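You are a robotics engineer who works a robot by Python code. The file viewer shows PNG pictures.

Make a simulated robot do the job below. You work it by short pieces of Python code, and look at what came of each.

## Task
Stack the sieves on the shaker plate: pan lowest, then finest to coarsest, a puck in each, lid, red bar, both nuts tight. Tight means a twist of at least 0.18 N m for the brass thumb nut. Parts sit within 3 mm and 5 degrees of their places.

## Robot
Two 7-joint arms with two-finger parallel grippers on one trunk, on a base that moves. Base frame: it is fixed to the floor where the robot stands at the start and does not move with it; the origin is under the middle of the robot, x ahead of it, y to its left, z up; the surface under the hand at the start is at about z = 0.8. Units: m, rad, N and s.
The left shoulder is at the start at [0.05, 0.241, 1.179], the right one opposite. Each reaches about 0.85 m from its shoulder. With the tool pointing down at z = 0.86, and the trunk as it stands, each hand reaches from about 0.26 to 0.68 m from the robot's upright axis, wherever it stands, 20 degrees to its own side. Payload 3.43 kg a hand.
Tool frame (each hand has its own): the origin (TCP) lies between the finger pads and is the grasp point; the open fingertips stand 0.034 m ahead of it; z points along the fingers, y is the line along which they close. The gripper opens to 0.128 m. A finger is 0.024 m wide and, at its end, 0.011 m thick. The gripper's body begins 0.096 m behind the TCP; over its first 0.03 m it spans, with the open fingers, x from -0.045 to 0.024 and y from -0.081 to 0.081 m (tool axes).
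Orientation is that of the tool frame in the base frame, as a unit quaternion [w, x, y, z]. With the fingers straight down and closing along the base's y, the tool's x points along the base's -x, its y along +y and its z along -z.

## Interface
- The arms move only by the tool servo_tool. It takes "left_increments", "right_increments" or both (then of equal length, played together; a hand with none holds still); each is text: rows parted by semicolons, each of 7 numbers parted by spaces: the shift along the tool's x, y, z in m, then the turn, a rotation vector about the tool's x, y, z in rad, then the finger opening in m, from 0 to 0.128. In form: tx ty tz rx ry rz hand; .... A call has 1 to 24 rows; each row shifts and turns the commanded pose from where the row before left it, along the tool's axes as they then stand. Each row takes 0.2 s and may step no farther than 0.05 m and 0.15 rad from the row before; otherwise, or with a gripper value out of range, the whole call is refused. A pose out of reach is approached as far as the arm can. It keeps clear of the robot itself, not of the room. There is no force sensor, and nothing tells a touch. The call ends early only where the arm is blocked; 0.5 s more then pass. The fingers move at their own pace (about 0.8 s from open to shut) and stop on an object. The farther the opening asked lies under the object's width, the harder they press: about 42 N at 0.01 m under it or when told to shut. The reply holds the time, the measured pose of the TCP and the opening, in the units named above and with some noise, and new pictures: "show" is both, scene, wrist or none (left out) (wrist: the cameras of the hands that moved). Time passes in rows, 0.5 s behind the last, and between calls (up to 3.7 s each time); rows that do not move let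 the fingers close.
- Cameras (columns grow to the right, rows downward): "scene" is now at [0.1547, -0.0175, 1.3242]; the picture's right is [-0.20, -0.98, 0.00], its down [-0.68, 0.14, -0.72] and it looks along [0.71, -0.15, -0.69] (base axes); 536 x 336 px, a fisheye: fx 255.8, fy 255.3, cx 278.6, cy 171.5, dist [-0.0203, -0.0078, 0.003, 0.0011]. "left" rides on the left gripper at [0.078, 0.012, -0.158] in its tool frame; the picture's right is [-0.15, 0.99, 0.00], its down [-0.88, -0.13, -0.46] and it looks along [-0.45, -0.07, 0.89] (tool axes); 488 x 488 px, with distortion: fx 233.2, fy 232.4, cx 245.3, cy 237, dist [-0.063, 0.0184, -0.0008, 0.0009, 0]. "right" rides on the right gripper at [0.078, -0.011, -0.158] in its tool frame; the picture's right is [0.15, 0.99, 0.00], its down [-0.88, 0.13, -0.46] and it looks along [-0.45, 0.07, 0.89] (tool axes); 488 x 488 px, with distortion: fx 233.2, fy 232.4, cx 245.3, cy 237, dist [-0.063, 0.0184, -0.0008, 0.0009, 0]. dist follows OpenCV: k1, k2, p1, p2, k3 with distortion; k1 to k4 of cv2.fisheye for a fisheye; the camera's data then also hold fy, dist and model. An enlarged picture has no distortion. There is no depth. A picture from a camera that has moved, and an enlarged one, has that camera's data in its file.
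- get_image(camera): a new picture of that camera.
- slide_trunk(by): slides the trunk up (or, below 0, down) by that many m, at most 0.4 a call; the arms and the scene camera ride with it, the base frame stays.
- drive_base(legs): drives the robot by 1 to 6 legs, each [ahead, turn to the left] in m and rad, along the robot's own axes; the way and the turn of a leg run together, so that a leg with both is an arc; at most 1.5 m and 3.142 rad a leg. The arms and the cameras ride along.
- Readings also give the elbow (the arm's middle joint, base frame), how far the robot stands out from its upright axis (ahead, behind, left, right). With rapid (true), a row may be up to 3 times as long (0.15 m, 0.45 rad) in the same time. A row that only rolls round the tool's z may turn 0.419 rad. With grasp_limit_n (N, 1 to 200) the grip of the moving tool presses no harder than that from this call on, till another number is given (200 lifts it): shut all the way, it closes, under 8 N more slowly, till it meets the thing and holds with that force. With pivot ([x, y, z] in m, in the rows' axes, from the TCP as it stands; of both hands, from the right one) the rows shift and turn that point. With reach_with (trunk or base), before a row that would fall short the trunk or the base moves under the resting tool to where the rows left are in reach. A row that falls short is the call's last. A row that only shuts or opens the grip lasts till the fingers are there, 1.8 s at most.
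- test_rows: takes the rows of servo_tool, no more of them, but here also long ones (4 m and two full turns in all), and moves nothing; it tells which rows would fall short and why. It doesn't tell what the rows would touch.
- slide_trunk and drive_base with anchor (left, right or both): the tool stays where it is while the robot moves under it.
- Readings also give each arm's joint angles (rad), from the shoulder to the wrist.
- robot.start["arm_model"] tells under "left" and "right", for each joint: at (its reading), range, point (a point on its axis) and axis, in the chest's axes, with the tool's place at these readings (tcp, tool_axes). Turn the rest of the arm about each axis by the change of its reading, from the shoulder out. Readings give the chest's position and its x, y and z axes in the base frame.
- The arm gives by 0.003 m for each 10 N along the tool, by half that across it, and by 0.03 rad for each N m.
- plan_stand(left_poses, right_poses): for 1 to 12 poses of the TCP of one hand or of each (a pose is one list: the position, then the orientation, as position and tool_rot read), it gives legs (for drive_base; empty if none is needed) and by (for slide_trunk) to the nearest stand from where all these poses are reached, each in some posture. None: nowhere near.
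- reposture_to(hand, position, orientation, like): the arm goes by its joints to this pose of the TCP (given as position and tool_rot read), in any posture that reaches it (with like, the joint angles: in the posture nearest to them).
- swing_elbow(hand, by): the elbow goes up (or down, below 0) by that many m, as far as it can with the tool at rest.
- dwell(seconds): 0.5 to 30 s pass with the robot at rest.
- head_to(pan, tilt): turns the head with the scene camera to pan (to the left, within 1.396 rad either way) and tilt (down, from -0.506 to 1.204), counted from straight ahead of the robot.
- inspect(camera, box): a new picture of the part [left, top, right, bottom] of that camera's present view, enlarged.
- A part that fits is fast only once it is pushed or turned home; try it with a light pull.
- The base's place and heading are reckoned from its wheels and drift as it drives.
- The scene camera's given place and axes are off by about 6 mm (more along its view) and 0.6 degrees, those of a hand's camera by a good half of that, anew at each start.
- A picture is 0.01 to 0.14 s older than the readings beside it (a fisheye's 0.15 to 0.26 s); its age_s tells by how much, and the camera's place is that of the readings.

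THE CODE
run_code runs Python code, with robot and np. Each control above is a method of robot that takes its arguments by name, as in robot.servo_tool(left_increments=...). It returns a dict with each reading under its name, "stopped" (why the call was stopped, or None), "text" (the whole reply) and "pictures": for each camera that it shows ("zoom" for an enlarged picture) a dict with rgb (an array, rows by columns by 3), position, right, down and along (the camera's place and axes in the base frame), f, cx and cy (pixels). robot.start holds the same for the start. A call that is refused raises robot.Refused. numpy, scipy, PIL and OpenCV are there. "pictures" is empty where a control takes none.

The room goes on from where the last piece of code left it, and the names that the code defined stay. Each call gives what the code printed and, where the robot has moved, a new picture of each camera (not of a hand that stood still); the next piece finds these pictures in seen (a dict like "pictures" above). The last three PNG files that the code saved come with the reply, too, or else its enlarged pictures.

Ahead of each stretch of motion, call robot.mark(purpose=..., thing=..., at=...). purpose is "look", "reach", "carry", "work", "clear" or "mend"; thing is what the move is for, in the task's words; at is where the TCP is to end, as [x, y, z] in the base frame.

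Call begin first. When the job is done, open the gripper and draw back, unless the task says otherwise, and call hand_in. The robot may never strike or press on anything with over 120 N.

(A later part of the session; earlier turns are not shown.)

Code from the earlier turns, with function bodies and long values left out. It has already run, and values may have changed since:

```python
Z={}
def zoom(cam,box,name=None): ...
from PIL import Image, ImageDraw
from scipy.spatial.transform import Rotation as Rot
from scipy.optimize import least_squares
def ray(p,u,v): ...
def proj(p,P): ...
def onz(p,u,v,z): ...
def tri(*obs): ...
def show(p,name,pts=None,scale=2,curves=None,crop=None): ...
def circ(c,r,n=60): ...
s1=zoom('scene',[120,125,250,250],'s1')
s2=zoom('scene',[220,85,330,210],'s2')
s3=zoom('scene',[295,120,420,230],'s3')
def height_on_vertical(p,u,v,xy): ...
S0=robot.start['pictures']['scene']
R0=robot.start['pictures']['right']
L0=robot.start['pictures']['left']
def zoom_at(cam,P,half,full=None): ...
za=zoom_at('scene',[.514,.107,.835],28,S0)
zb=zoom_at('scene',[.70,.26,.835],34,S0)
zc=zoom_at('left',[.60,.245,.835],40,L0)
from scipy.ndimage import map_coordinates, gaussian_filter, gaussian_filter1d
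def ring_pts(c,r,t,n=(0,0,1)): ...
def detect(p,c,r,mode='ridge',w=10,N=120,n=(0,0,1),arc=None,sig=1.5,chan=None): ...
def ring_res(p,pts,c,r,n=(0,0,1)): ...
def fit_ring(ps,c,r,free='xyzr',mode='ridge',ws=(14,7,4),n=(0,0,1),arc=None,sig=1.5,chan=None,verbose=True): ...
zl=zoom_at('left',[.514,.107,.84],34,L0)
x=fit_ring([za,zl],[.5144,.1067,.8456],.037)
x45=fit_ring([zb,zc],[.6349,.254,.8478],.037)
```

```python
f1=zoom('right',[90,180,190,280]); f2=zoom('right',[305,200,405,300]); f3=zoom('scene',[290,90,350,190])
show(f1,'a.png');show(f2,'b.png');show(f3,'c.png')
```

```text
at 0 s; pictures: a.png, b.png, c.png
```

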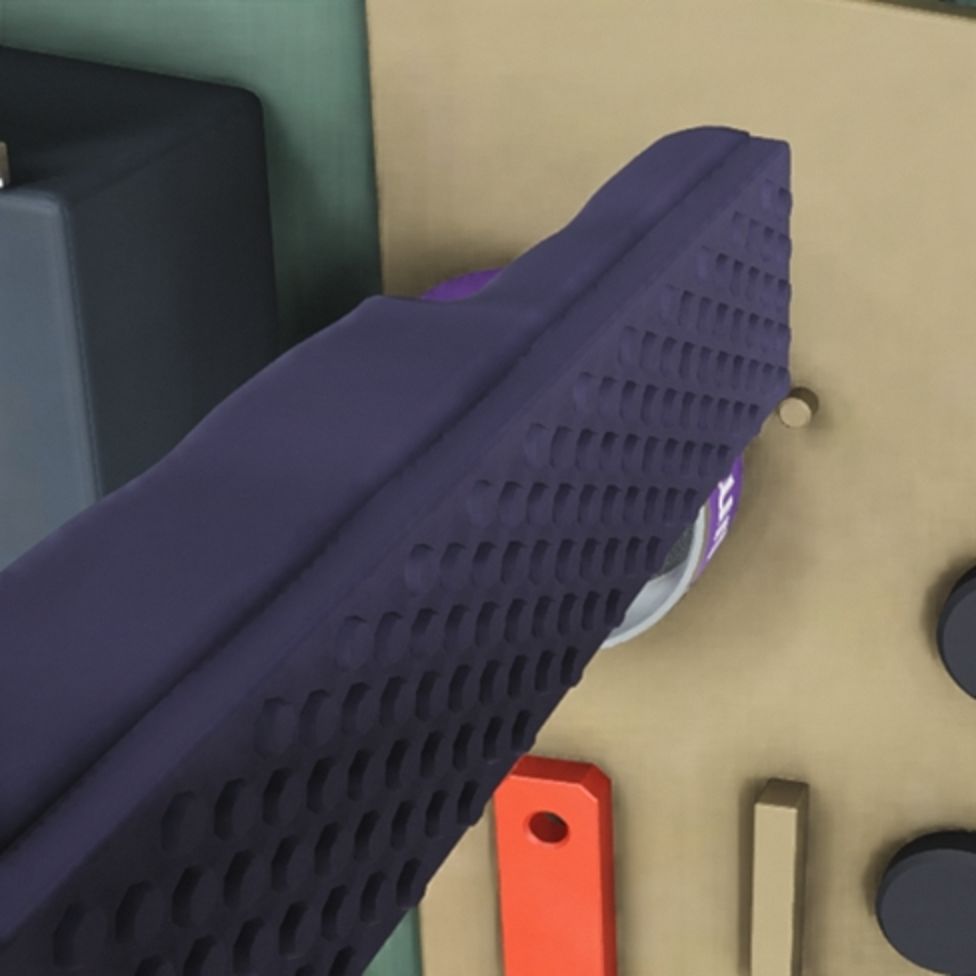

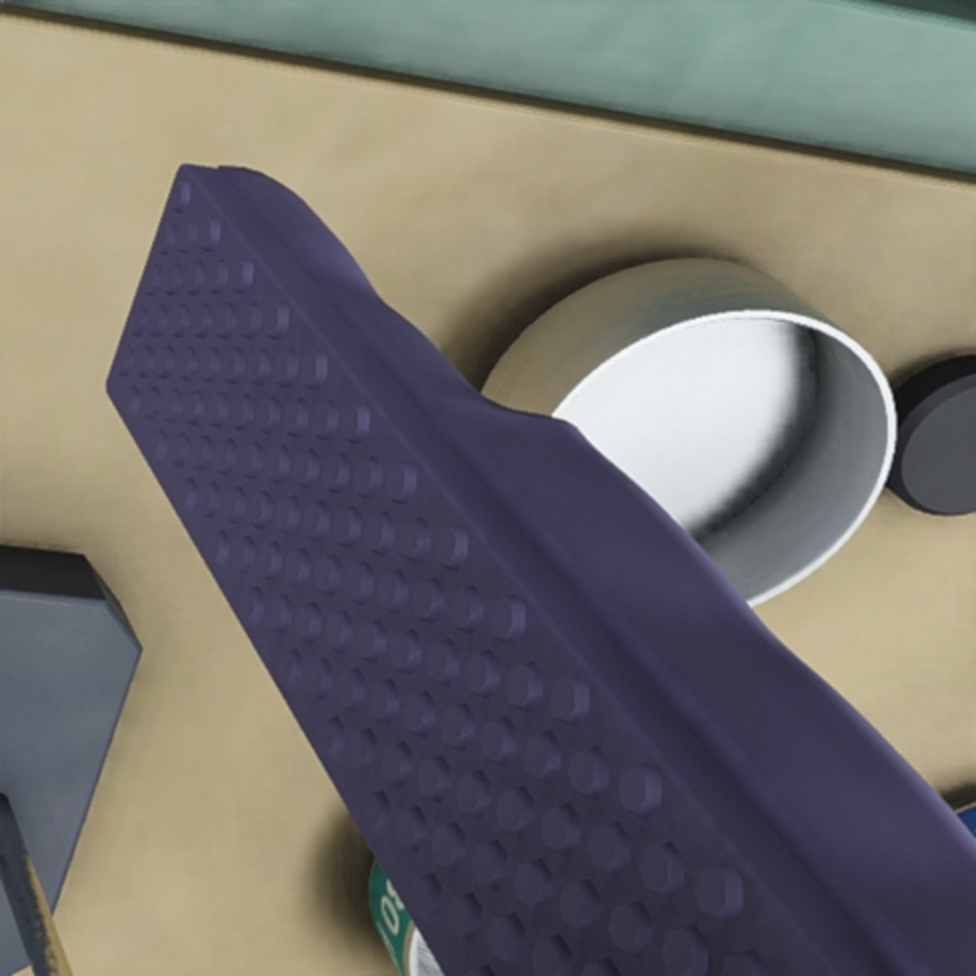

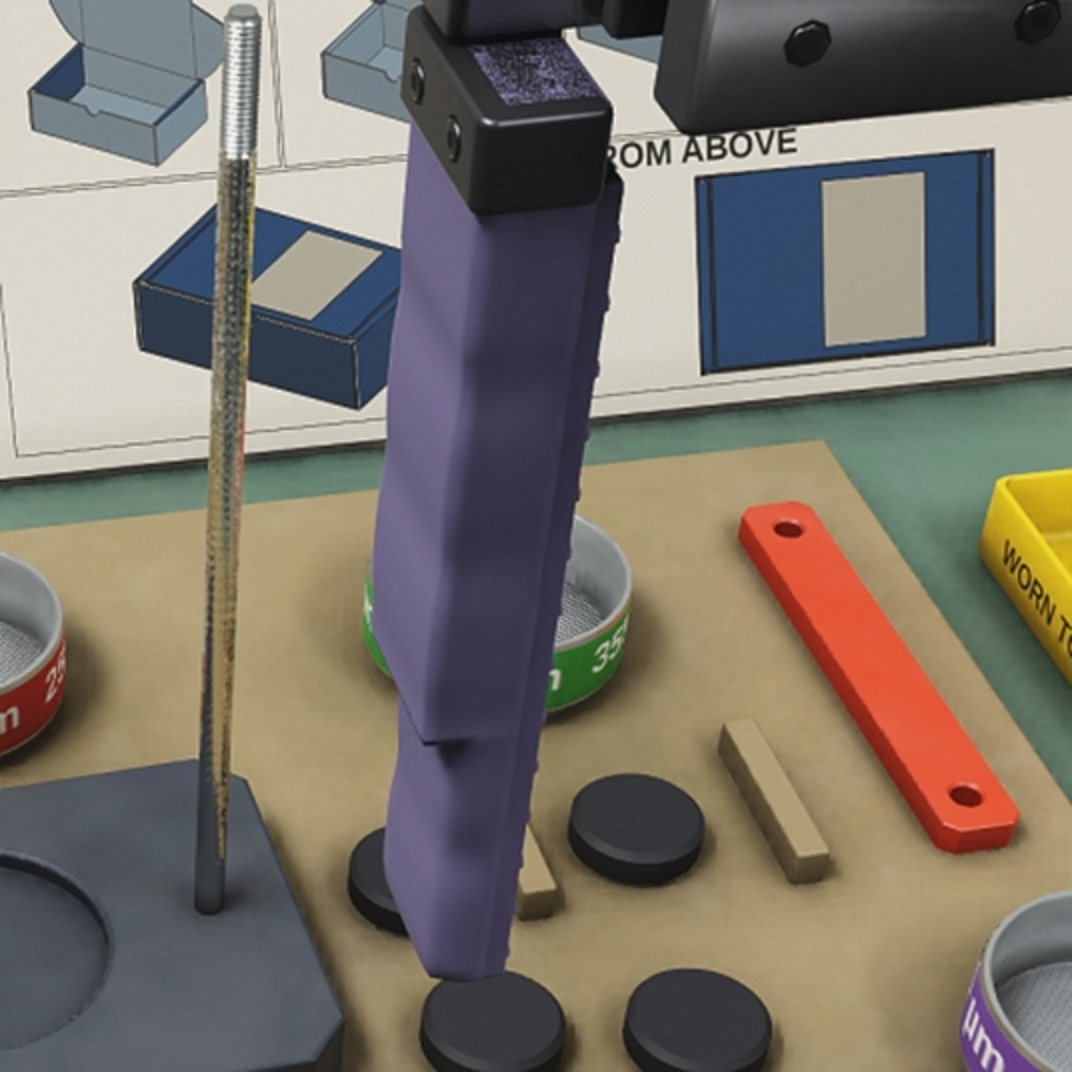

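```python
def q2R(q): return Rot.from_quat([q[1],q[2],q[3],q[0]]).as_matrix()
def R2q(R):
    q=Rot.from_matrix(R).as_quat(); return [float(q[3]),float(q[0]),float(q[1]),float(q[2])]
st=robot.start
pR=np.array(st['right_position']);RR=q2R(st['right_tool_rot'])
def on_tool_plane(p,u,v,P,R,ax,val):
    o,d=ray(p,u,v); o=R.T@(o-P); d=R.T@d
    return (o+d*(val-o[ax])/d[ax]).round(4)
print(on_tool_plane(f1,789/2,143/2,pR,RR,1,-.064),on_tool_plane(f1,790/2,388/2,pR,RR,1,-.064))
print(on_tool_plane(f2,183/2,166/2,pR,RR,1,.064),on_tool_plane(f2,107/2,386/2,pR,RR,1,.064))
for u,v in [(183,166),(260,175),(300,200),(385,305),(490,400),(567,420),(680,520),(770,640),(975,835)]:
    print(on_tool_plane(f2,u/2,v/2,pR,RR,0,.012))
# arm model
AM=st['arm_model']
def fk(h,q,chest=None):
    m=AM[h]; T=np.eye(4); pts=[];axs=[]
    for i in range(7):
        a=np.array(m['axis'][i]);a/=np.linalg.norm(a);p=np.array(m['point'][i])
        pts.append(T[:3,:3]@p+T[:3,3]);axs.append(T[:3,:3]@a)
        R=Rot.from_rotvec(a*(q[i]-m['at'][i])).as_matrix()
        M=np.eye(4);M[:3,:3]=R;M[:3,3]=p-R@p;T=T@M
    P=T[:3,:3]@np.array(m['tcp'])+T[:3,3]
    R=T[:3,:3]@Rot.from_matrix(np.array(m['tool_axes']).T).as_matrix()
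    pts=np.array(pts)
    if chest is not None: P=P+chest;pts=pts+chest
    return P,R,pts,np.array(axs)
def ik(h,P,R,q0,chest,w=.02):
    rg=np.array(AM[h]['range'])
    def f(q):
        p,r,_,_=fk(h,q,chest)
        return np.concatenate([(p-P)*10,Rot.from_matrix(r@R.T).as_rotvec(),w*(q-q0)])
    s=least_squares(f,np.clip(q0,rg[:,0]+.021,rg[:,1]-.021),bounds=(rg[:,0]+.02,rg[:,1]-.02))
    return s.x,np.linalg.norm(s.fun[:3])/10,np.linalg.norm(s.fun[3:6])
def ori(yaw,tilt,roll=0):
    R0=np.array([[-1,0,0],[0,1,0],[0,0,-1.]])
    return Rot.from_euler('z',yaw,degrees=True).as_matrix()@Rot.from_euler('y',-tilt,degrees=True).as_matrix()@R0@Rot.from_euler('z',roll,degrees=True).as_matrix()
print(ori(0,30).round(2))
def tcp_for(tip,R,back=.034): return np.array(tip)-R[:,2]*back
for dx in (.10,.14):
    chest=np.array([dx,0,1.179]);print('dx',dx)
    for n,h,tip,yaw,tilt in [('pan','left',[.515,.107,.828],-30,30),('pan0','left',[.515,.107,.828],0,30),('place0','left',[.637,-.083,.845],0,30),('place0','left',[.637,-.083,.845],-15,30),('45','left',[.636,.254,.828],0,30),('63','left',[.784,.163,.828],0,30),('250','left',[.765,-.094,.828],-70,40),('250','right',[.765,-.094,.828],70,40),('top','left',[.637,-.083,1.04],-15,30),('nutL','left',[.637,-.016,1.09],0,0),('nutR','right',[.637,-.15,1.09],0,0),('pR1','right',[.489,-.215,.82],45,30),('pR1','right',[.489,-.215,.82],0,30),('pR2','right',[.578,-.269,.82],70,30),('pR5','right',[.665,-.215,.82],90,30),('placeR','right',[.637,-.083,.87],0,30),('90','right',[.55,-.374,.828],0,30),('bar','right',[.715,-.38,.82],0,0),('barplace','right',[.637,-.083,1.1],90,0),('barplace','right',[.637,-.083,1.1],-90,0),('pL1','left',[.51,.288,.82],0,0)]:
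        R=ori(yaw,tilt);q,e,er=ik(h,tcp_for(tip,R),R,np.array(AM[h]['at']),chest)
        print(n,h,yaw,q.round(2),round(e,4),round(er,3),fk(h,q,chest)[2][3].round(2))
```

```text
[ 0.0132 -0.064   0.0303] [-0.0107 -0.064   0.0306]
[0.016  0.064  0.0185] [-0.0064  0.064   0.0195]
[0.012  0.0688 0.03  ]
[0.012  0.0764 0.0305]
[0.012  0.0783 0.0252]
[0.012  0.0775 0.003 ]
[ 0.012   0.0793 -0.0129]
[ 0.012   0.0846 -0.0146]
[ 0.012   0.0861 -0.0286]
[ 0.012   0.0841 -0.0436]
[ 0.012   0.0854 -0.0622]
[[-0.87  0.    0.5 ]
 [ 0.    1.    0.  ]
 [-0.5   0.   -0.87]]
dx 0.1
pan left -30 [ 1.29  0.88 -1.75  2.31  0.71 -1.14  1.1 ] 0.0 0.001 [0.35 0.47 1.12]
pan0 left 0 [ 1.31  0.61 -1.78  2.28  0.66 -1.54  1.76] 0.0 0.001 [0.4  0.4  1.11]
place0 left 0 [ 1.48 -0.05 -1.79  1.42  0.97 -1.34  1.61] 0.0 0.001 [0.46 0.21 1.15]
place0 left -15 [ 1.46  0.07 -1.76  1.52  0.94 -1.22  1.36] 0.0 0.001 [0.46 0.24 1.14]
45 left 0 [ 1.37  0.99 -1.72  1.97  0.84 -1.09  1.2 ] 0.0 0.001 [0.33 0.49 1.14]
63 left 0 [ 1.44  0.45 -1.74  1.25  1.08 -0.99  1.  ] 0.0 0.0 [0.43 0.36 1.14]
250 left -70 [ 1.27 -0.03 -1.39  0.54  1.77 -0.89 -0.87] 0.0002 0.003 [0.45 0.21 1.09]
250 right 70 [ 1.64  0.32 -2.55  0.89 -2.84 -0.7  -1.74] 0.0009 0.114 [ 0.45 -0.33  1.18]
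top left -15 [ 1.83  0.08 -1.57  1.53  1.34 -1.41  1.22] 0.0 0.0 [0.45 0.25 1.26]
nutL left 0 [ 1.91 -0.08 -1.53  0.78  1.8  -1.82  0.89] 0.0001 0.001 [0.44 0.2  1.28]
nutR right 0 [ 1.77  0.39 -1.28  1.19 -1.53  1.97 -2.3 ] 0.0 0.001 [ 0.44 -0.34  1.24]
pR1 right 45 [ 1.11  1.37 -1.59  2.31 -2.11  0.79 -2.85] 0.0 0.001 [ 0.22 -0.54  1.14]
pR1 right 0 [ 1.04  1.08 -1.6   2.46 -2.63  1.4  -1.65] 0.0 0.001 [ 0.29 -0.51  1.1 ]
pR2 right 70 [ 1.98  1.12 -2.55  2.03 -2.1   0.45 -2.98] 0.0087 0.362 [ 0.29 -0.51  1.22]
pR5 right 90 [ 1.87  0.8  -2.55  1.74 -2.24  0.12 -2.98] 0.0105 0.555 [ 0.37 -0.46  1.23]
placeR right 0 [ 1.33  0.5  -1.53  1.88 -2.31  1.46 -1.74] 0.0 0.001 [ 0.42 -0.37  1.11]
90 right 0 [ 1.17  1.49 -1.58  2.18 -2.28  0.9  -2.2 ] 0.0 0.001 [ 0.19 -0.55  1.16]
bar right 0 [ 1.42  0.6  -1.58  0.74 -1.6   1.4  -2.98] 0.0008 0.025 [ 0.41 -0.4   1.14]
barplace right 90 [ 1.96  0.4  -1.54  1.6  -1.57  1.63 -2.98] 0.0176 0.65 [ 0.42 -0.34  1.29]
barplace right -90 [ 1.81  0.21 -1.32  1.06 -1.5   1.95 -0.68] 0.0 0.001 [ 0.45 -0.29  1.26]
pL1 left 0 [ 1.47  1.08 -1.75  1.96  1.43 -1.35  0.9 ] 0.0 0.0 [0.31 0.5  1.16]
dx 0.14
pan left -30 [ 1.26  0.9  -1.78  2.44  0.61 -1.21  1.19] 0.0 0.001 [0.39 0.47 1.11]
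pan0 left 0 [ 1.28  0.59 -1.81  2.39  0.61 -1.63  1.85] 0.0 0.001 [0.44 0.4  1.1 ]
place0 left 0 [ 1.47 -0.03 -1.78  1.56  0.94 -1.42  1.72] 0.0 0.001 [0.5  0.21 1.14]
place0 left -15 [ 1.44  0.08 -1.76  1.66  0.89 -1.3   1.47] 0.0 0.001 [0.5  0.25 1.14]
45 left 0 [ 1.35  1.07 -1.74  2.12  0.77 -1.13  1.28] 0.0 0.001 [0.35 0.5  1.14]
63 left 0 [ 1.43  0.55 -1.73  1.47  0.99 -1.05  1.12] 0.0 0.001 [0.46 0.39 1.14]
250 left -70 [ 1.25  0.15 -1.46  0.94  1.64 -0.82 -0.6 ] 0.0001 0.002 [0.48 0.27 1.08]
250 right 70 [ 1.73  0.42 -2.55  1.18 -2.84 -0.53 -1.8 ] 0.0012 0.111 [ 0.48 -0.36  1.21]
top left -15 [ 1.84  0.1  -1.55  1.67  1.34 -1.46  1.34] 0.0 0.0 [0.49 0.25 1.26]
nutL left 0 [ 1.92  0.03 -1.5   1.06  1.84 -1.8   1.08] 0.0 0.001 [0.48 0.23 1.29]
nutR right 0 [ 1.75  0.48 -1.26  1.41 -1.46  1.99 -2.16] 0.0 0.0 [ 0.47 -0.37  1.24]
pR1 right 45 [ 1.1   1.46 -1.65  2.44 -2.23  0.77 -2.77] 0.0 0.001 [ 0.24 -0.55  1.15]
pR1 right 0 [ 1.03  1.05 -1.57  2.49 -2.51  1.51 -1.64] 0.0088 0.129 [ 0.34 -0.5   1.09]
pR2 right 70 [ 1.99  1.22 -2.55  2.15 -2.14  0.55 -2.98] 0.0095 0.348 [ 0.3  -0.53  1.21]
pR5 right 90 [ 1.9   0.88 -2.55  1.88 -2.25  0.23 -2.98] 0.0109 0.523 [ 0.39 -0.47  1.23]
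placeR right 0 [ 1.31  0.53 -1.54  2.02 -2.34  1.54 -1.64] 0.0 0.001 [ 0.46 -0.38  1.11]
90 right 0 [ 1.18  1.6  -1.66  2.3  -2.36  0.87 -2.14] 0.0 0.002 [ 0.2  -0.55  1.17]
bar right 0 [ 1.33  0.76 -1.42  1.03 -1.71  1.46 -2.87] 0.0 0.001 [ 0.42 -0.44  1.12]
barplace right 90 [ 1.81  0.39 -1.3   1.64 -1.57  1.85 -2.98] 0.0169 0.549 [ 0.47 -0.34  1.25]
barplace right -90 [ 1.81  0.3  -1.31  1.29 -1.43  1.95 -0.52] 0.0 0.001 [ 0.48 -0.31  1.26]
pL1 left 0 [ 1.47  1.16 -1.77  2.11  1.38 -1.34  0.97] 0.0 0.001 [0.33 0.52 1.16]
at 0 s; pictures: none, as the robot has not moved
```

```python
for i in range(3):
    r=robot.get_image(camera='left'); p=r['pictures']['left']; print(r.keys(),p['position'],p['along'],p['right'])
print(r['text'])
qL=np.array(AM['left']['at']);qL[6]-=np.pi; qR=np.array(AM['right']['at']);qR[6]+=np.pi
for dx in (.13,):
    chest=np.array([dx,0,1.179]);print('dx',dx)
    for n,h,tip,yaw,tilt in [('pan','left',[.515,.107,.828],-30,20),('pan0','left',[.515,.107,.828],0,20),('place0','left',[.637,-.083,.845],0,20),('place0','left',[.637,-.083,.845],-15,20),('45','left',[.636,.254,.828],0,20),('63','left',[.784,.163,.828],0,20),('125','left',[.784,.058,.828],-30,20),('250','right',[.765,-.094,.828],70,40),('top','left',[.637,-.083,1.04],-15,20),('over','left',[.637,-.083,1.11],-15,20),('nutL','left',[.637,-.016,1.09],0,0),('nutR','right',[.637,-.15,1.09],0,0),('pR1','right',[.489,-.215,.82],0,20),('pR2','right',[.578,-.269,.82],70,20),('pR5','right',[.665,-.215,.82],90,20),('placeR','right',[.637,-.083,.87],0,20),('90','right',[.55,-.374,.828],0,20),('bar','right',[.715,-.38,.82],0,0),('barplace','right',[.637,-.083,1.1],90,0),('pL1','left',[.51,.288,.82],0,20)]:
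        R=ori(yaw,tilt,180);q,e,er=ik(h,tcp_for(tip,R),R,qL if h=='left' else qR,chest)
        print(n,h,yaw,q.round(2),round(e,4),round(er,3),fk(h,q,chest)[2][3].round(2))
```

```text
dict_keys(['stopped', 'text', 'taken', 'pictures']) [0.3447 0.2341 1.2577] [ 0.4507 -0.0667 -0.8903] [ 1.445e-01  9.895e-01 -9.000e-04]
dict_keys(['stopped', 'text', 'taken', 'pictures']) [0.3447 0.2341 1.2577] [ 0.4507 -0.0667 -0.8903] [ 1.445e-01  9.895e-01 -9.000e-04]
dict_keys(['stopped', 'text', 'taken', 'pictures']) [0.3447 0.2341 1.2577] [ 0.4507 -0.0667 -0.8903] [ 1.445e-01  9.895e-01 -9.000e-04]
taken
dx 0.13
pan left -30 [ 1.37  0.79 -1.75  2.3   0.94 -1.26 -2.06] 0.0 0.001 [0.41 0.45 1.13]
pan0 left 0 [ 1.35  0.62 -1.73  2.27  0.9  -1.51 -1.43] 0.0 0.001 [0.44 0.41 1.12]
place0 left 0 [ 1.5  -0.05 -1.75  1.39  1.18 -1.35 -1.63] 0.0 0.0 [0.49 0.21 1.15]
place0 left -15 [ 1.5   0.03 -1.74  1.46  1.18 -1.27 -1.88] 0.0 0.0 [0.49 0.23 1.15]
45 left 0 [ 1.44  0.98 -1.73  1.94  1.08 -1.17 -2.05] 0.0 0.001 [0.37 0.49 1.15]
63 left 0 [ 1.47  0.43 -1.73  1.2   1.29 -1.11 -2.28] 0.0 0.0 [0.47 0.35 1.15]
125 left -30 [ 1.44  0.25 -1.68  1.03  1.43 -1.05 -2.84] 0.0 0.001 [0.48 0.3  1.14]
250 right 70 [ 1.08  0.51 -1.11  1.07 -1.51  1.05 -0.9 ] 0.0001 0.002 [ 0.43 -0.38  1.05]
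top left -15 [ 1.85  0.04 -1.55  1.42  1.53 -1.5  -2.  ] 0.0 0.0 [0.48 0.23 1.27]
over left -15 [ 1.98  0.01 -1.49  1.3   1.64 -1.58 -2.09] 0.0 0.0 [0.46 0.22 1.3 ]
nutL left 0 [ 1.91  0.01 -1.51  1.    1.83 -1.81 -2.11] 0.0 0.001 [0.47 0.22 1.28]
nutR right 0 [ 1.75  0.46 -1.26  1.36 -1.48  1.99  0.95] 0.0 0.0 [ 0.46 -0.36  1.24]
pR1 right 0 [ 1.1   1.08 -1.54  2.46 -2.36  1.44  1.43] 0.0 0.001 [ 0.33 -0.51  1.1 ]
pR2 right 70 [ 1.12  1.19 -1.36  1.85 -1.59  1.12 -0.62] 0.0 0.001 [ 0.3  -0.52  1.12]
pR5 right 90 [ 1.16  0.77 -1.26  1.35 -1.55  1.36 -1.07] 0.0 0.001 [ 0.4  -0.44  1.09]
placeR right 0 [ 1.35  0.49 -1.49  1.84 -2.1   1.52  1.34] 0.0 0.0 [ 0.46 -0.37  1.12]
90 right 0 [ 1.21  1.48 -1.55  2.16 -2.05  1.06  0.81] 0.0 0.001 [ 0.23 -0.55  1.16]
bar right 0 [ 1.34  0.72 -1.42  0.96 -1.71  1.46  0.24] 0.0 0.001 [ 0.42 -0.43  1.12]
barplace right 90 [ 1.78  0.27 -1.25  1.24 -1.5   1.99 -0.55] 0.0 0.001 [ 0.48 -0.31  1.25]
pL1 left 0 [ 1.39  1.32 -1.83  2.38  0.88 -1.17 -1.93] 0.0 0.001 [0.27 0.54 1.16]
at 0 s; pictures: none, as the robot has not moved
```

```python
robot.mark(purpose='reach',thing='pan',at=[0.553,0.223,1.10])
r=robot.drive_base(legs=[[0.13,0]])
print(r['text'])
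last=r
```

```text
time_s: 1.6
left_position: [0.5497, 0.223, 1.1006]
left_tool_rot: [0.0, -0.002, 1.0, 0.001]
left_width: 0.1279
left_joint angles: [1.892, 0.846, -1.468, 1.827, 1.873, -1.841, 1.035]
left_elbow: [0.3858, 0.4615, 1.2502]
right_position: [0.5274, -0.1877, 1.1001]
right_tool_rot: [-0.001, -0.001, 1.0, 0.0]
right_width: 0.1279
right_joint angles: [1.663, 0.744, -1.155, 1.906, -1.332, 1.995, -1.913]
right_elbow: [0.4191, -0.4385, 1.2094]
trunk travel left (down, up): [-0.35, 0.051]
robot x, y, heading: [0.1291, 0.0021, 0.002]
stands out: [0.469, 0.28, 0.524, 0.506]
chest position: [0.1292, -0.0001, 1.1783]
chest axes: [[1.0, 0.0018, -0.0005], [-0.0018, 1.0, 0.0], [0.0005, 0.0, 1.0]]
head pan, tilt: [-0.204, 0.764]
at 2 s; pictures: scene, right, left
```

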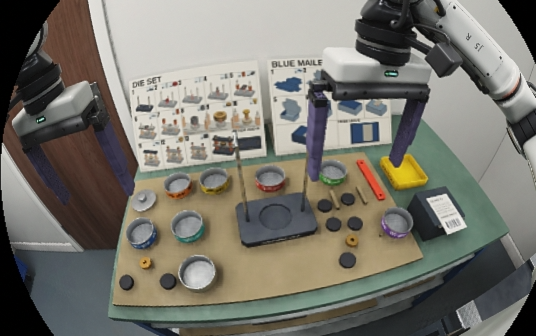

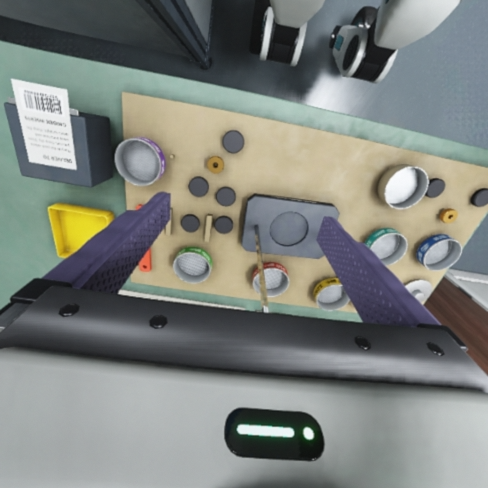

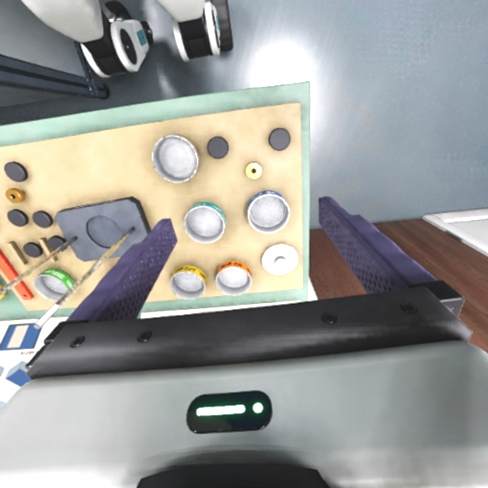

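```python
for h in('left','right'):
    p=seen[h];R=q2R(last[h+'_tool_rot']);print(h,R.T@(p['position']-np.array(last[h+'_position'])),p['position'])
    p=robot.start['pictures'][h];R=q2R(st[h+'_tool_rot']);print(h,R.T@(p['position']-np.array(st[h+'_position'])),p['position'])
print(seen['scene']['position'])
OBJ={'pan':[.516,.106,.8465],'45':[.637,.254,.8485],'180':[.642,.129,.8485],'63':[.783,.163,.8485],'125':[.783,.058,.8485],'250':[.764,-.094,.8485],'90':[.549,-.374,.8485],'355':[.7435,-.2656,.8485]}
def zoom_obj(cam,P,rad,full):
    q=proj(full,circ(P,rad,24)); H,W=full['rgb'].shape[:2]
    c=(q.min(0)+q.max(0))/2; half=(q.max(0)-q.min(0)).max()/2
    half=max(half,18)
    box=[int(max(0,c[0]-half)),int(max(0,c[1]-half)),int(min(W,c[0]+half+1)),int(min(H,c[1]+half+1))]
    return zoom(cam,box)
OBS=[]
def sheet(items,name,cols=4,size=360):
    rows=(len(items)+cols-1)//cols; im=Image.new('RGB',(cols*size,rows*size))
    for i,(p,curves,lab) in enumerate(items):
        t=Image.fromarray(p['rgb']);s=size/max(t.size);t=t.resize((int(t.width*s),int(t.height*s)),Image.LANCZOS);d=ImageDraw.Draw(t)
        for cv in curves:
            for u,v in (proj(p,cv)+.5)*s-.5: d.ellipse([u-.7,v-.7,u+.7,v+.7],fill=(255,0,255))
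        d.text((3,3),lab,fill=(255,255,0)); im.paste(t,((i%cols)*size,(i//cols)*size))
    im.save(name)
V={c:seen[c] for c in seen}
for cam,names in [('scene',list(OBJ)),('left',['pan','45','180','63','125','355']),('right',['pan','45','180','125','250','90','355'])]:
    items=[]
    for n in names:
        p=zoom_obj(cam,OBJ[n],.055,V[cam]); print(cam,n,end='')
        x=fit_ring(p,OBJ[n],.0385,'xy',ws=(30,16,8),sig=2,verbose=False)
        x=fit_ring(p,x[:3],.0385,'xyr',ws=(8,4),sig=2)
        pts=detect(p,x[:3],x[3],'ridge',4,sig=2); pts=pts[abs(ring_res(p,pts,x[:3],x[3]))<1.2]
        OBS.append(dict(cam=cam,view=1,name=n,p=p,pts=pts))
        items.append((p,[circ(x[:3],x[3],40)],n))
    sheet(items,cam+'.png')
```

```text
left [ 0.07755315  0.01202548 -0.15757657] [0.4721 0.2344 1.2582]
left [ 0.07827813  0.01117076 -0.15707813] [0.3447 0.2341 1.2577]
right [ 0.07853769 -0.01074326 -0.15794326] [ 0.4492 -0.1986  1.2582]
right [ 0.07741565 -0.0101     -0.15774548] [ 0.3216 -0.1983  1.2582]
[ 0.2835 -0.0174  1.3241]
scene pan  ring [0.5142 0.1071 0.8465 0.0387 0.     0.    ] n 120 med 0.24 in 0.95
scene 45  ring [0.6356 0.2548 0.8485 0.0384 0.     0.    ] n 120 med 0.2 in 0.92
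scene 180  ring [0.6411 0.1297 0.8485 0.0384 0.     0.    ] n 120 med 0.22 in 1.0
scene 63  ring [0.784  0.1634 0.8485 0.0384 0.     0.    ] n 120 med 0.18 in 0.96
scene 125  ring [0.7821 0.0591 0.8485 0.0384 0.     0.    ] n 120 med 0.22 in 1.0
scene 250  ring [ 0.7609 -0.0925  0.8485  0.0385  0.      0.    ] n 120 med 0.21 in 1.0
scene 90  ring [ 0.5455 -0.3706  0.8485  0.0387  0.      0.    ] n 120 med 0.26 in 0.99
scene 355  ring [ 0.7494 -0.2664  0.8485  0.0384  0.      0.    ] n 104 med 0.46 in 0.98
left pan  ring [0.5151 0.1055 0.8465 0.0387 0.     0.    ] n 120 med 0.28 in 0.98
left 45  ring [0.6375 0.2541 0.8485 0.0384 0.     0.    ] n 120 med 0.23 in 0.88
left 180  ring [0.6422 0.129  0.8485 0.0384 0.     0.    ] n 120 med 0.27 in 0.98
left 63  ring [0.7845 0.1623 0.8485 0.0383 0.     0.    ] n 120 med 0.32 in 0.9
left 125  ring [0.7819 0.0584 0.8485 0.0382 0.     0.    ] n 120 med 0.34 in 0.88
left 355  ring [ 0.7472 -0.265   0.8485  0.038   0.      0.    ] n 107 med 0.91 in 0.73
right pan  ring [0.5158 0.111  0.8465 0.0391 0.     0.    ] n 120 med 0.24 in 0.89
right 45  ring [0.6406 0.2578 0.8485 0.0387 0.     0.    ] n 120 med 0.25 in 0.92
right 180  ring [0.6447 0.1314 0.8485 0.0388 0.     0.    ] n 87 med 0.24 in 0.92
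right 125  ring [0.7862 0.0587 0.8485 0.0388 0.     0.    ] n 96 med 0.2 in 0.94
right 250  ring [ 0.763  -0.094   0.8485  0.0389  0.      0.    ] n 109 med 0.34 in 0.94
right 90  ring [ 0.5426 -0.3725  0.8485  0.0391  0.      0.    ] n 120 med 0.51 in 0.82
right 355  ring [ 0.7495 -0.2692  0.8485  0.039   0.      0.    ] n 120 med 0.48 in 0.87
at 2 s; pictures: scene.png, left.png, right.png
```

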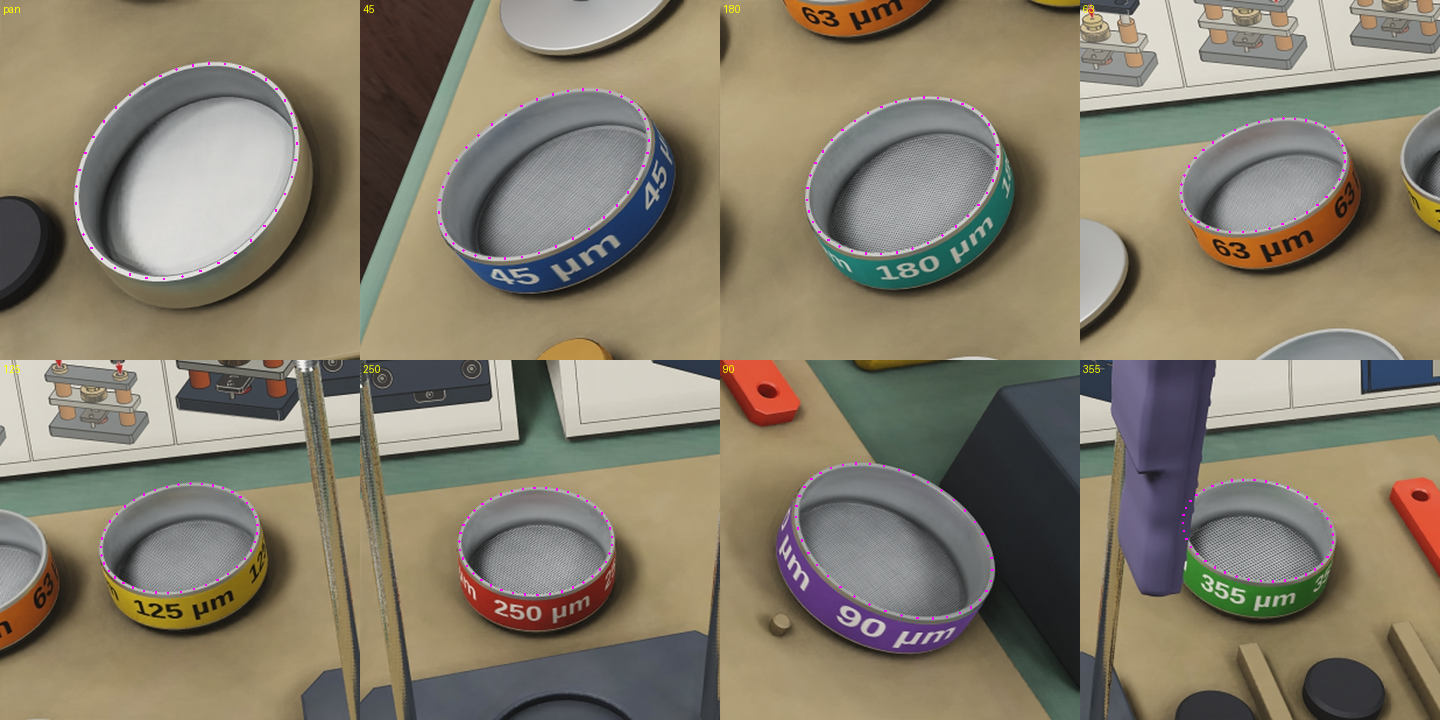

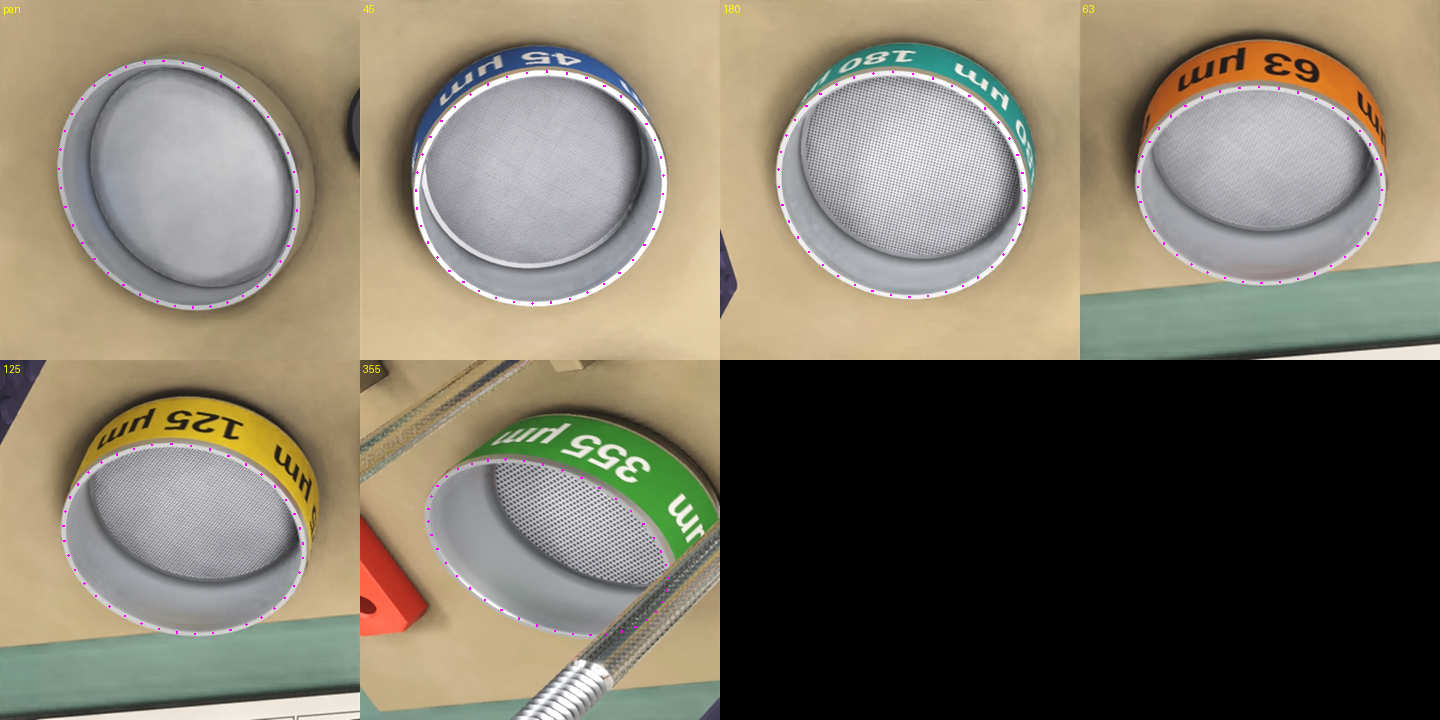

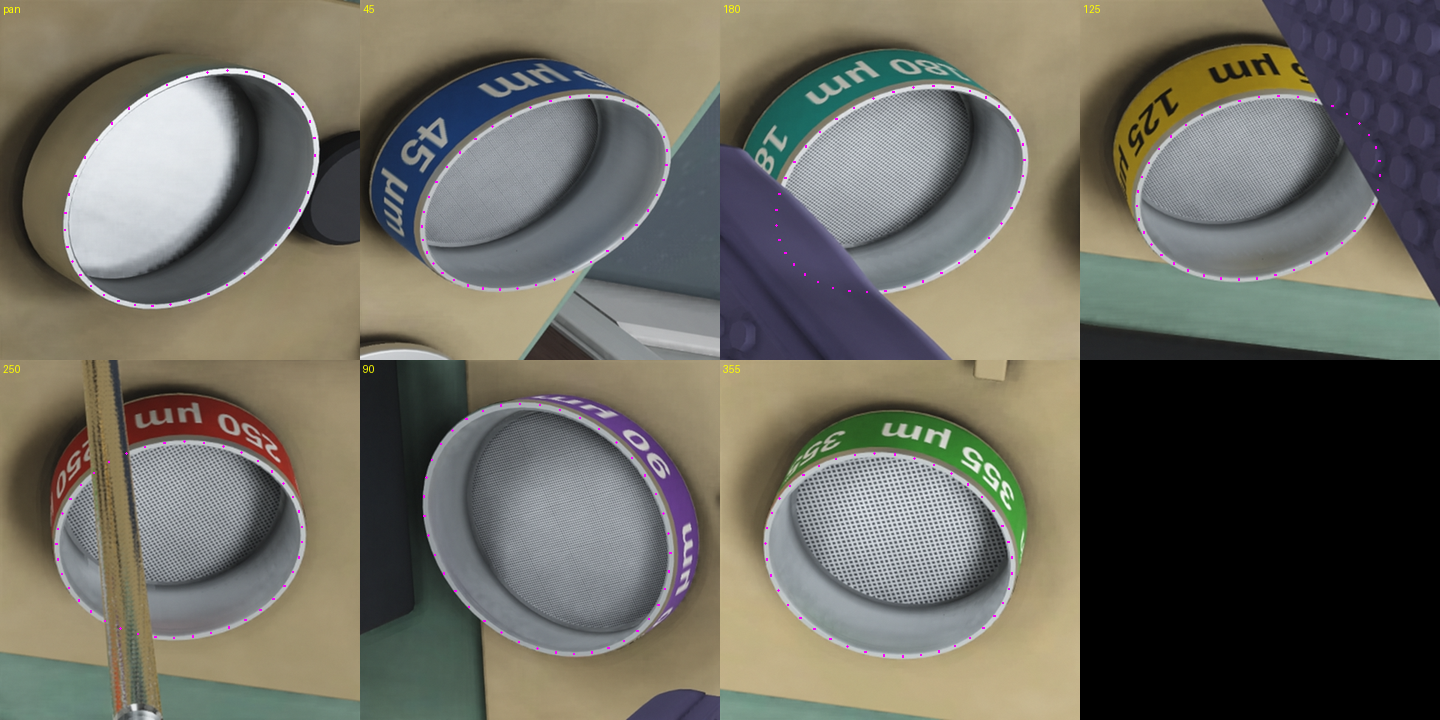

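```python
OBJ.update({'pan':[.515,.1065,.8465],'45':[.6368,.2545,.8485],'180':[.642,.1295,.8485],'63':[.784,.163,.8485],'125':[.782,.059,.8485],'250':[.761,-.093,.8485],'90':[.544,-.3715,.8485],'355':[.749,-.2675,.8485]})
PK={'L1':[.5095,.288,.8265],'L2':[.508,.18,.8265],'R1':[.489,-.215,.8265],'R2':[.576,-.268,.8265],'R3':[.589,-.2165,.8265],'R4':[.655,-.281,.8265],'R5':[.657,-.216,.8265]}
items=[]
for n in PK:
    for cam in ('scene','left' if n[0]=='L' else 'right'):
        p=zoom_obj(cam,PK[n],.035,V[cam]); print(cam,n,end='')
        x=fit_ring(p,[PK[n][0],PK[n][1],.826],.02,'xy',mode='up',ws=(40,20,10),sig=2,verbose=False)
        x=fit_ring(p,x[:3],.02,'xyr',mode='up',ws=(10,6),sig=2)
        items.append((p,[circ(x[:3],x[3],40)],n))
for cam in('scene','right'):
    p=zoom_obj(cam,[.6354,-.083,.835],.06,V[cam]); x=fit_ring(p,[.6354,-.083,.835],.04,'xyr',mode='color',ws=(14,8,4))
    items.append((p,[circ(x[:3],x[3],40)],'recess'))
sheet(items,'a.png',size=330)
p=zoom('right',[95,115,255,275]);show(p,'b.png')
p=zoom('scene',[310,150,450,290]);show(p,'c.png'); Z['s5']=p
```

```text
scene L1  ring [0.5083 0.2886 0.826  0.0189 0.     0.    ] n 74 med 0.16 in 0.91
left L1  ring [0.5097 0.2868 0.826  0.0202 0.     0.    ] n 96 med 1.48 in 0.47
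scene L2  ring [0.5046 0.1757 0.826  0.0201 0.     0.    ] n 82 med 0.89 in 0.59
left L2  ring [0.5085 0.1798 0.826  0.0191 0.     0.    ] n 99 med 0.95 in 0.66
scene R1  ring [ 0.4878 -0.2134  0.826   0.021   0.      0.    ] n 112 med 1.18 in 0.53
right R1  ring [ 0.4878 -0.2138  0.826   0.0193  0.      0.    ] n 105 med 0.41 in 0.99
scene R2  ring [ 0.5776 -0.2674  0.826   0.0205  0.      0.    ] n 95 med 1.05 in 0.53
right R2  ring [ 0.5762 -0.2687  0.826   0.0203  0.      0.    ] n 99 med 1.08 in 0.6
scene R3  ring [ 0.5873 -0.214   0.826   0.0214  0.      0.    ] n 120 med 1.69 in 0.38
right R3  ring [ 0.588  -0.216   0.826   0.0203  0.      0.    ] n 100 med 0.98 in 0.58
scene R4  ring [ 0.6522 -0.2779  0.826   0.0211  0.      0.    ] n 95 med 1.46 in 0.46
right R4  ring [ 0.6543 -0.2817  0.826   0.0208  0.      0.    ] n 97 med 1.57 in 0.43
scene R5  ring [ 0.6463 -0.2107  0.826   0.0214  0.      0.    ] n 114 med 1.4 in 0.43
right R5  ring [ 0.6476 -0.2135  0.826   0.0208  0.      0.    ] n 95 med 1.52 in 0.45
  ring [ 0.6343 -0.0826  0.835   0.0378  0.      0.    ] n 120 med 0.52 in 0.75
  ring [ 0.6346 -0.0819  0.835   0.0383  0.      0.    ] n 112 med 0.58 in 0.72
at 2 s; pictures: a.png, b.png, c.png
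```

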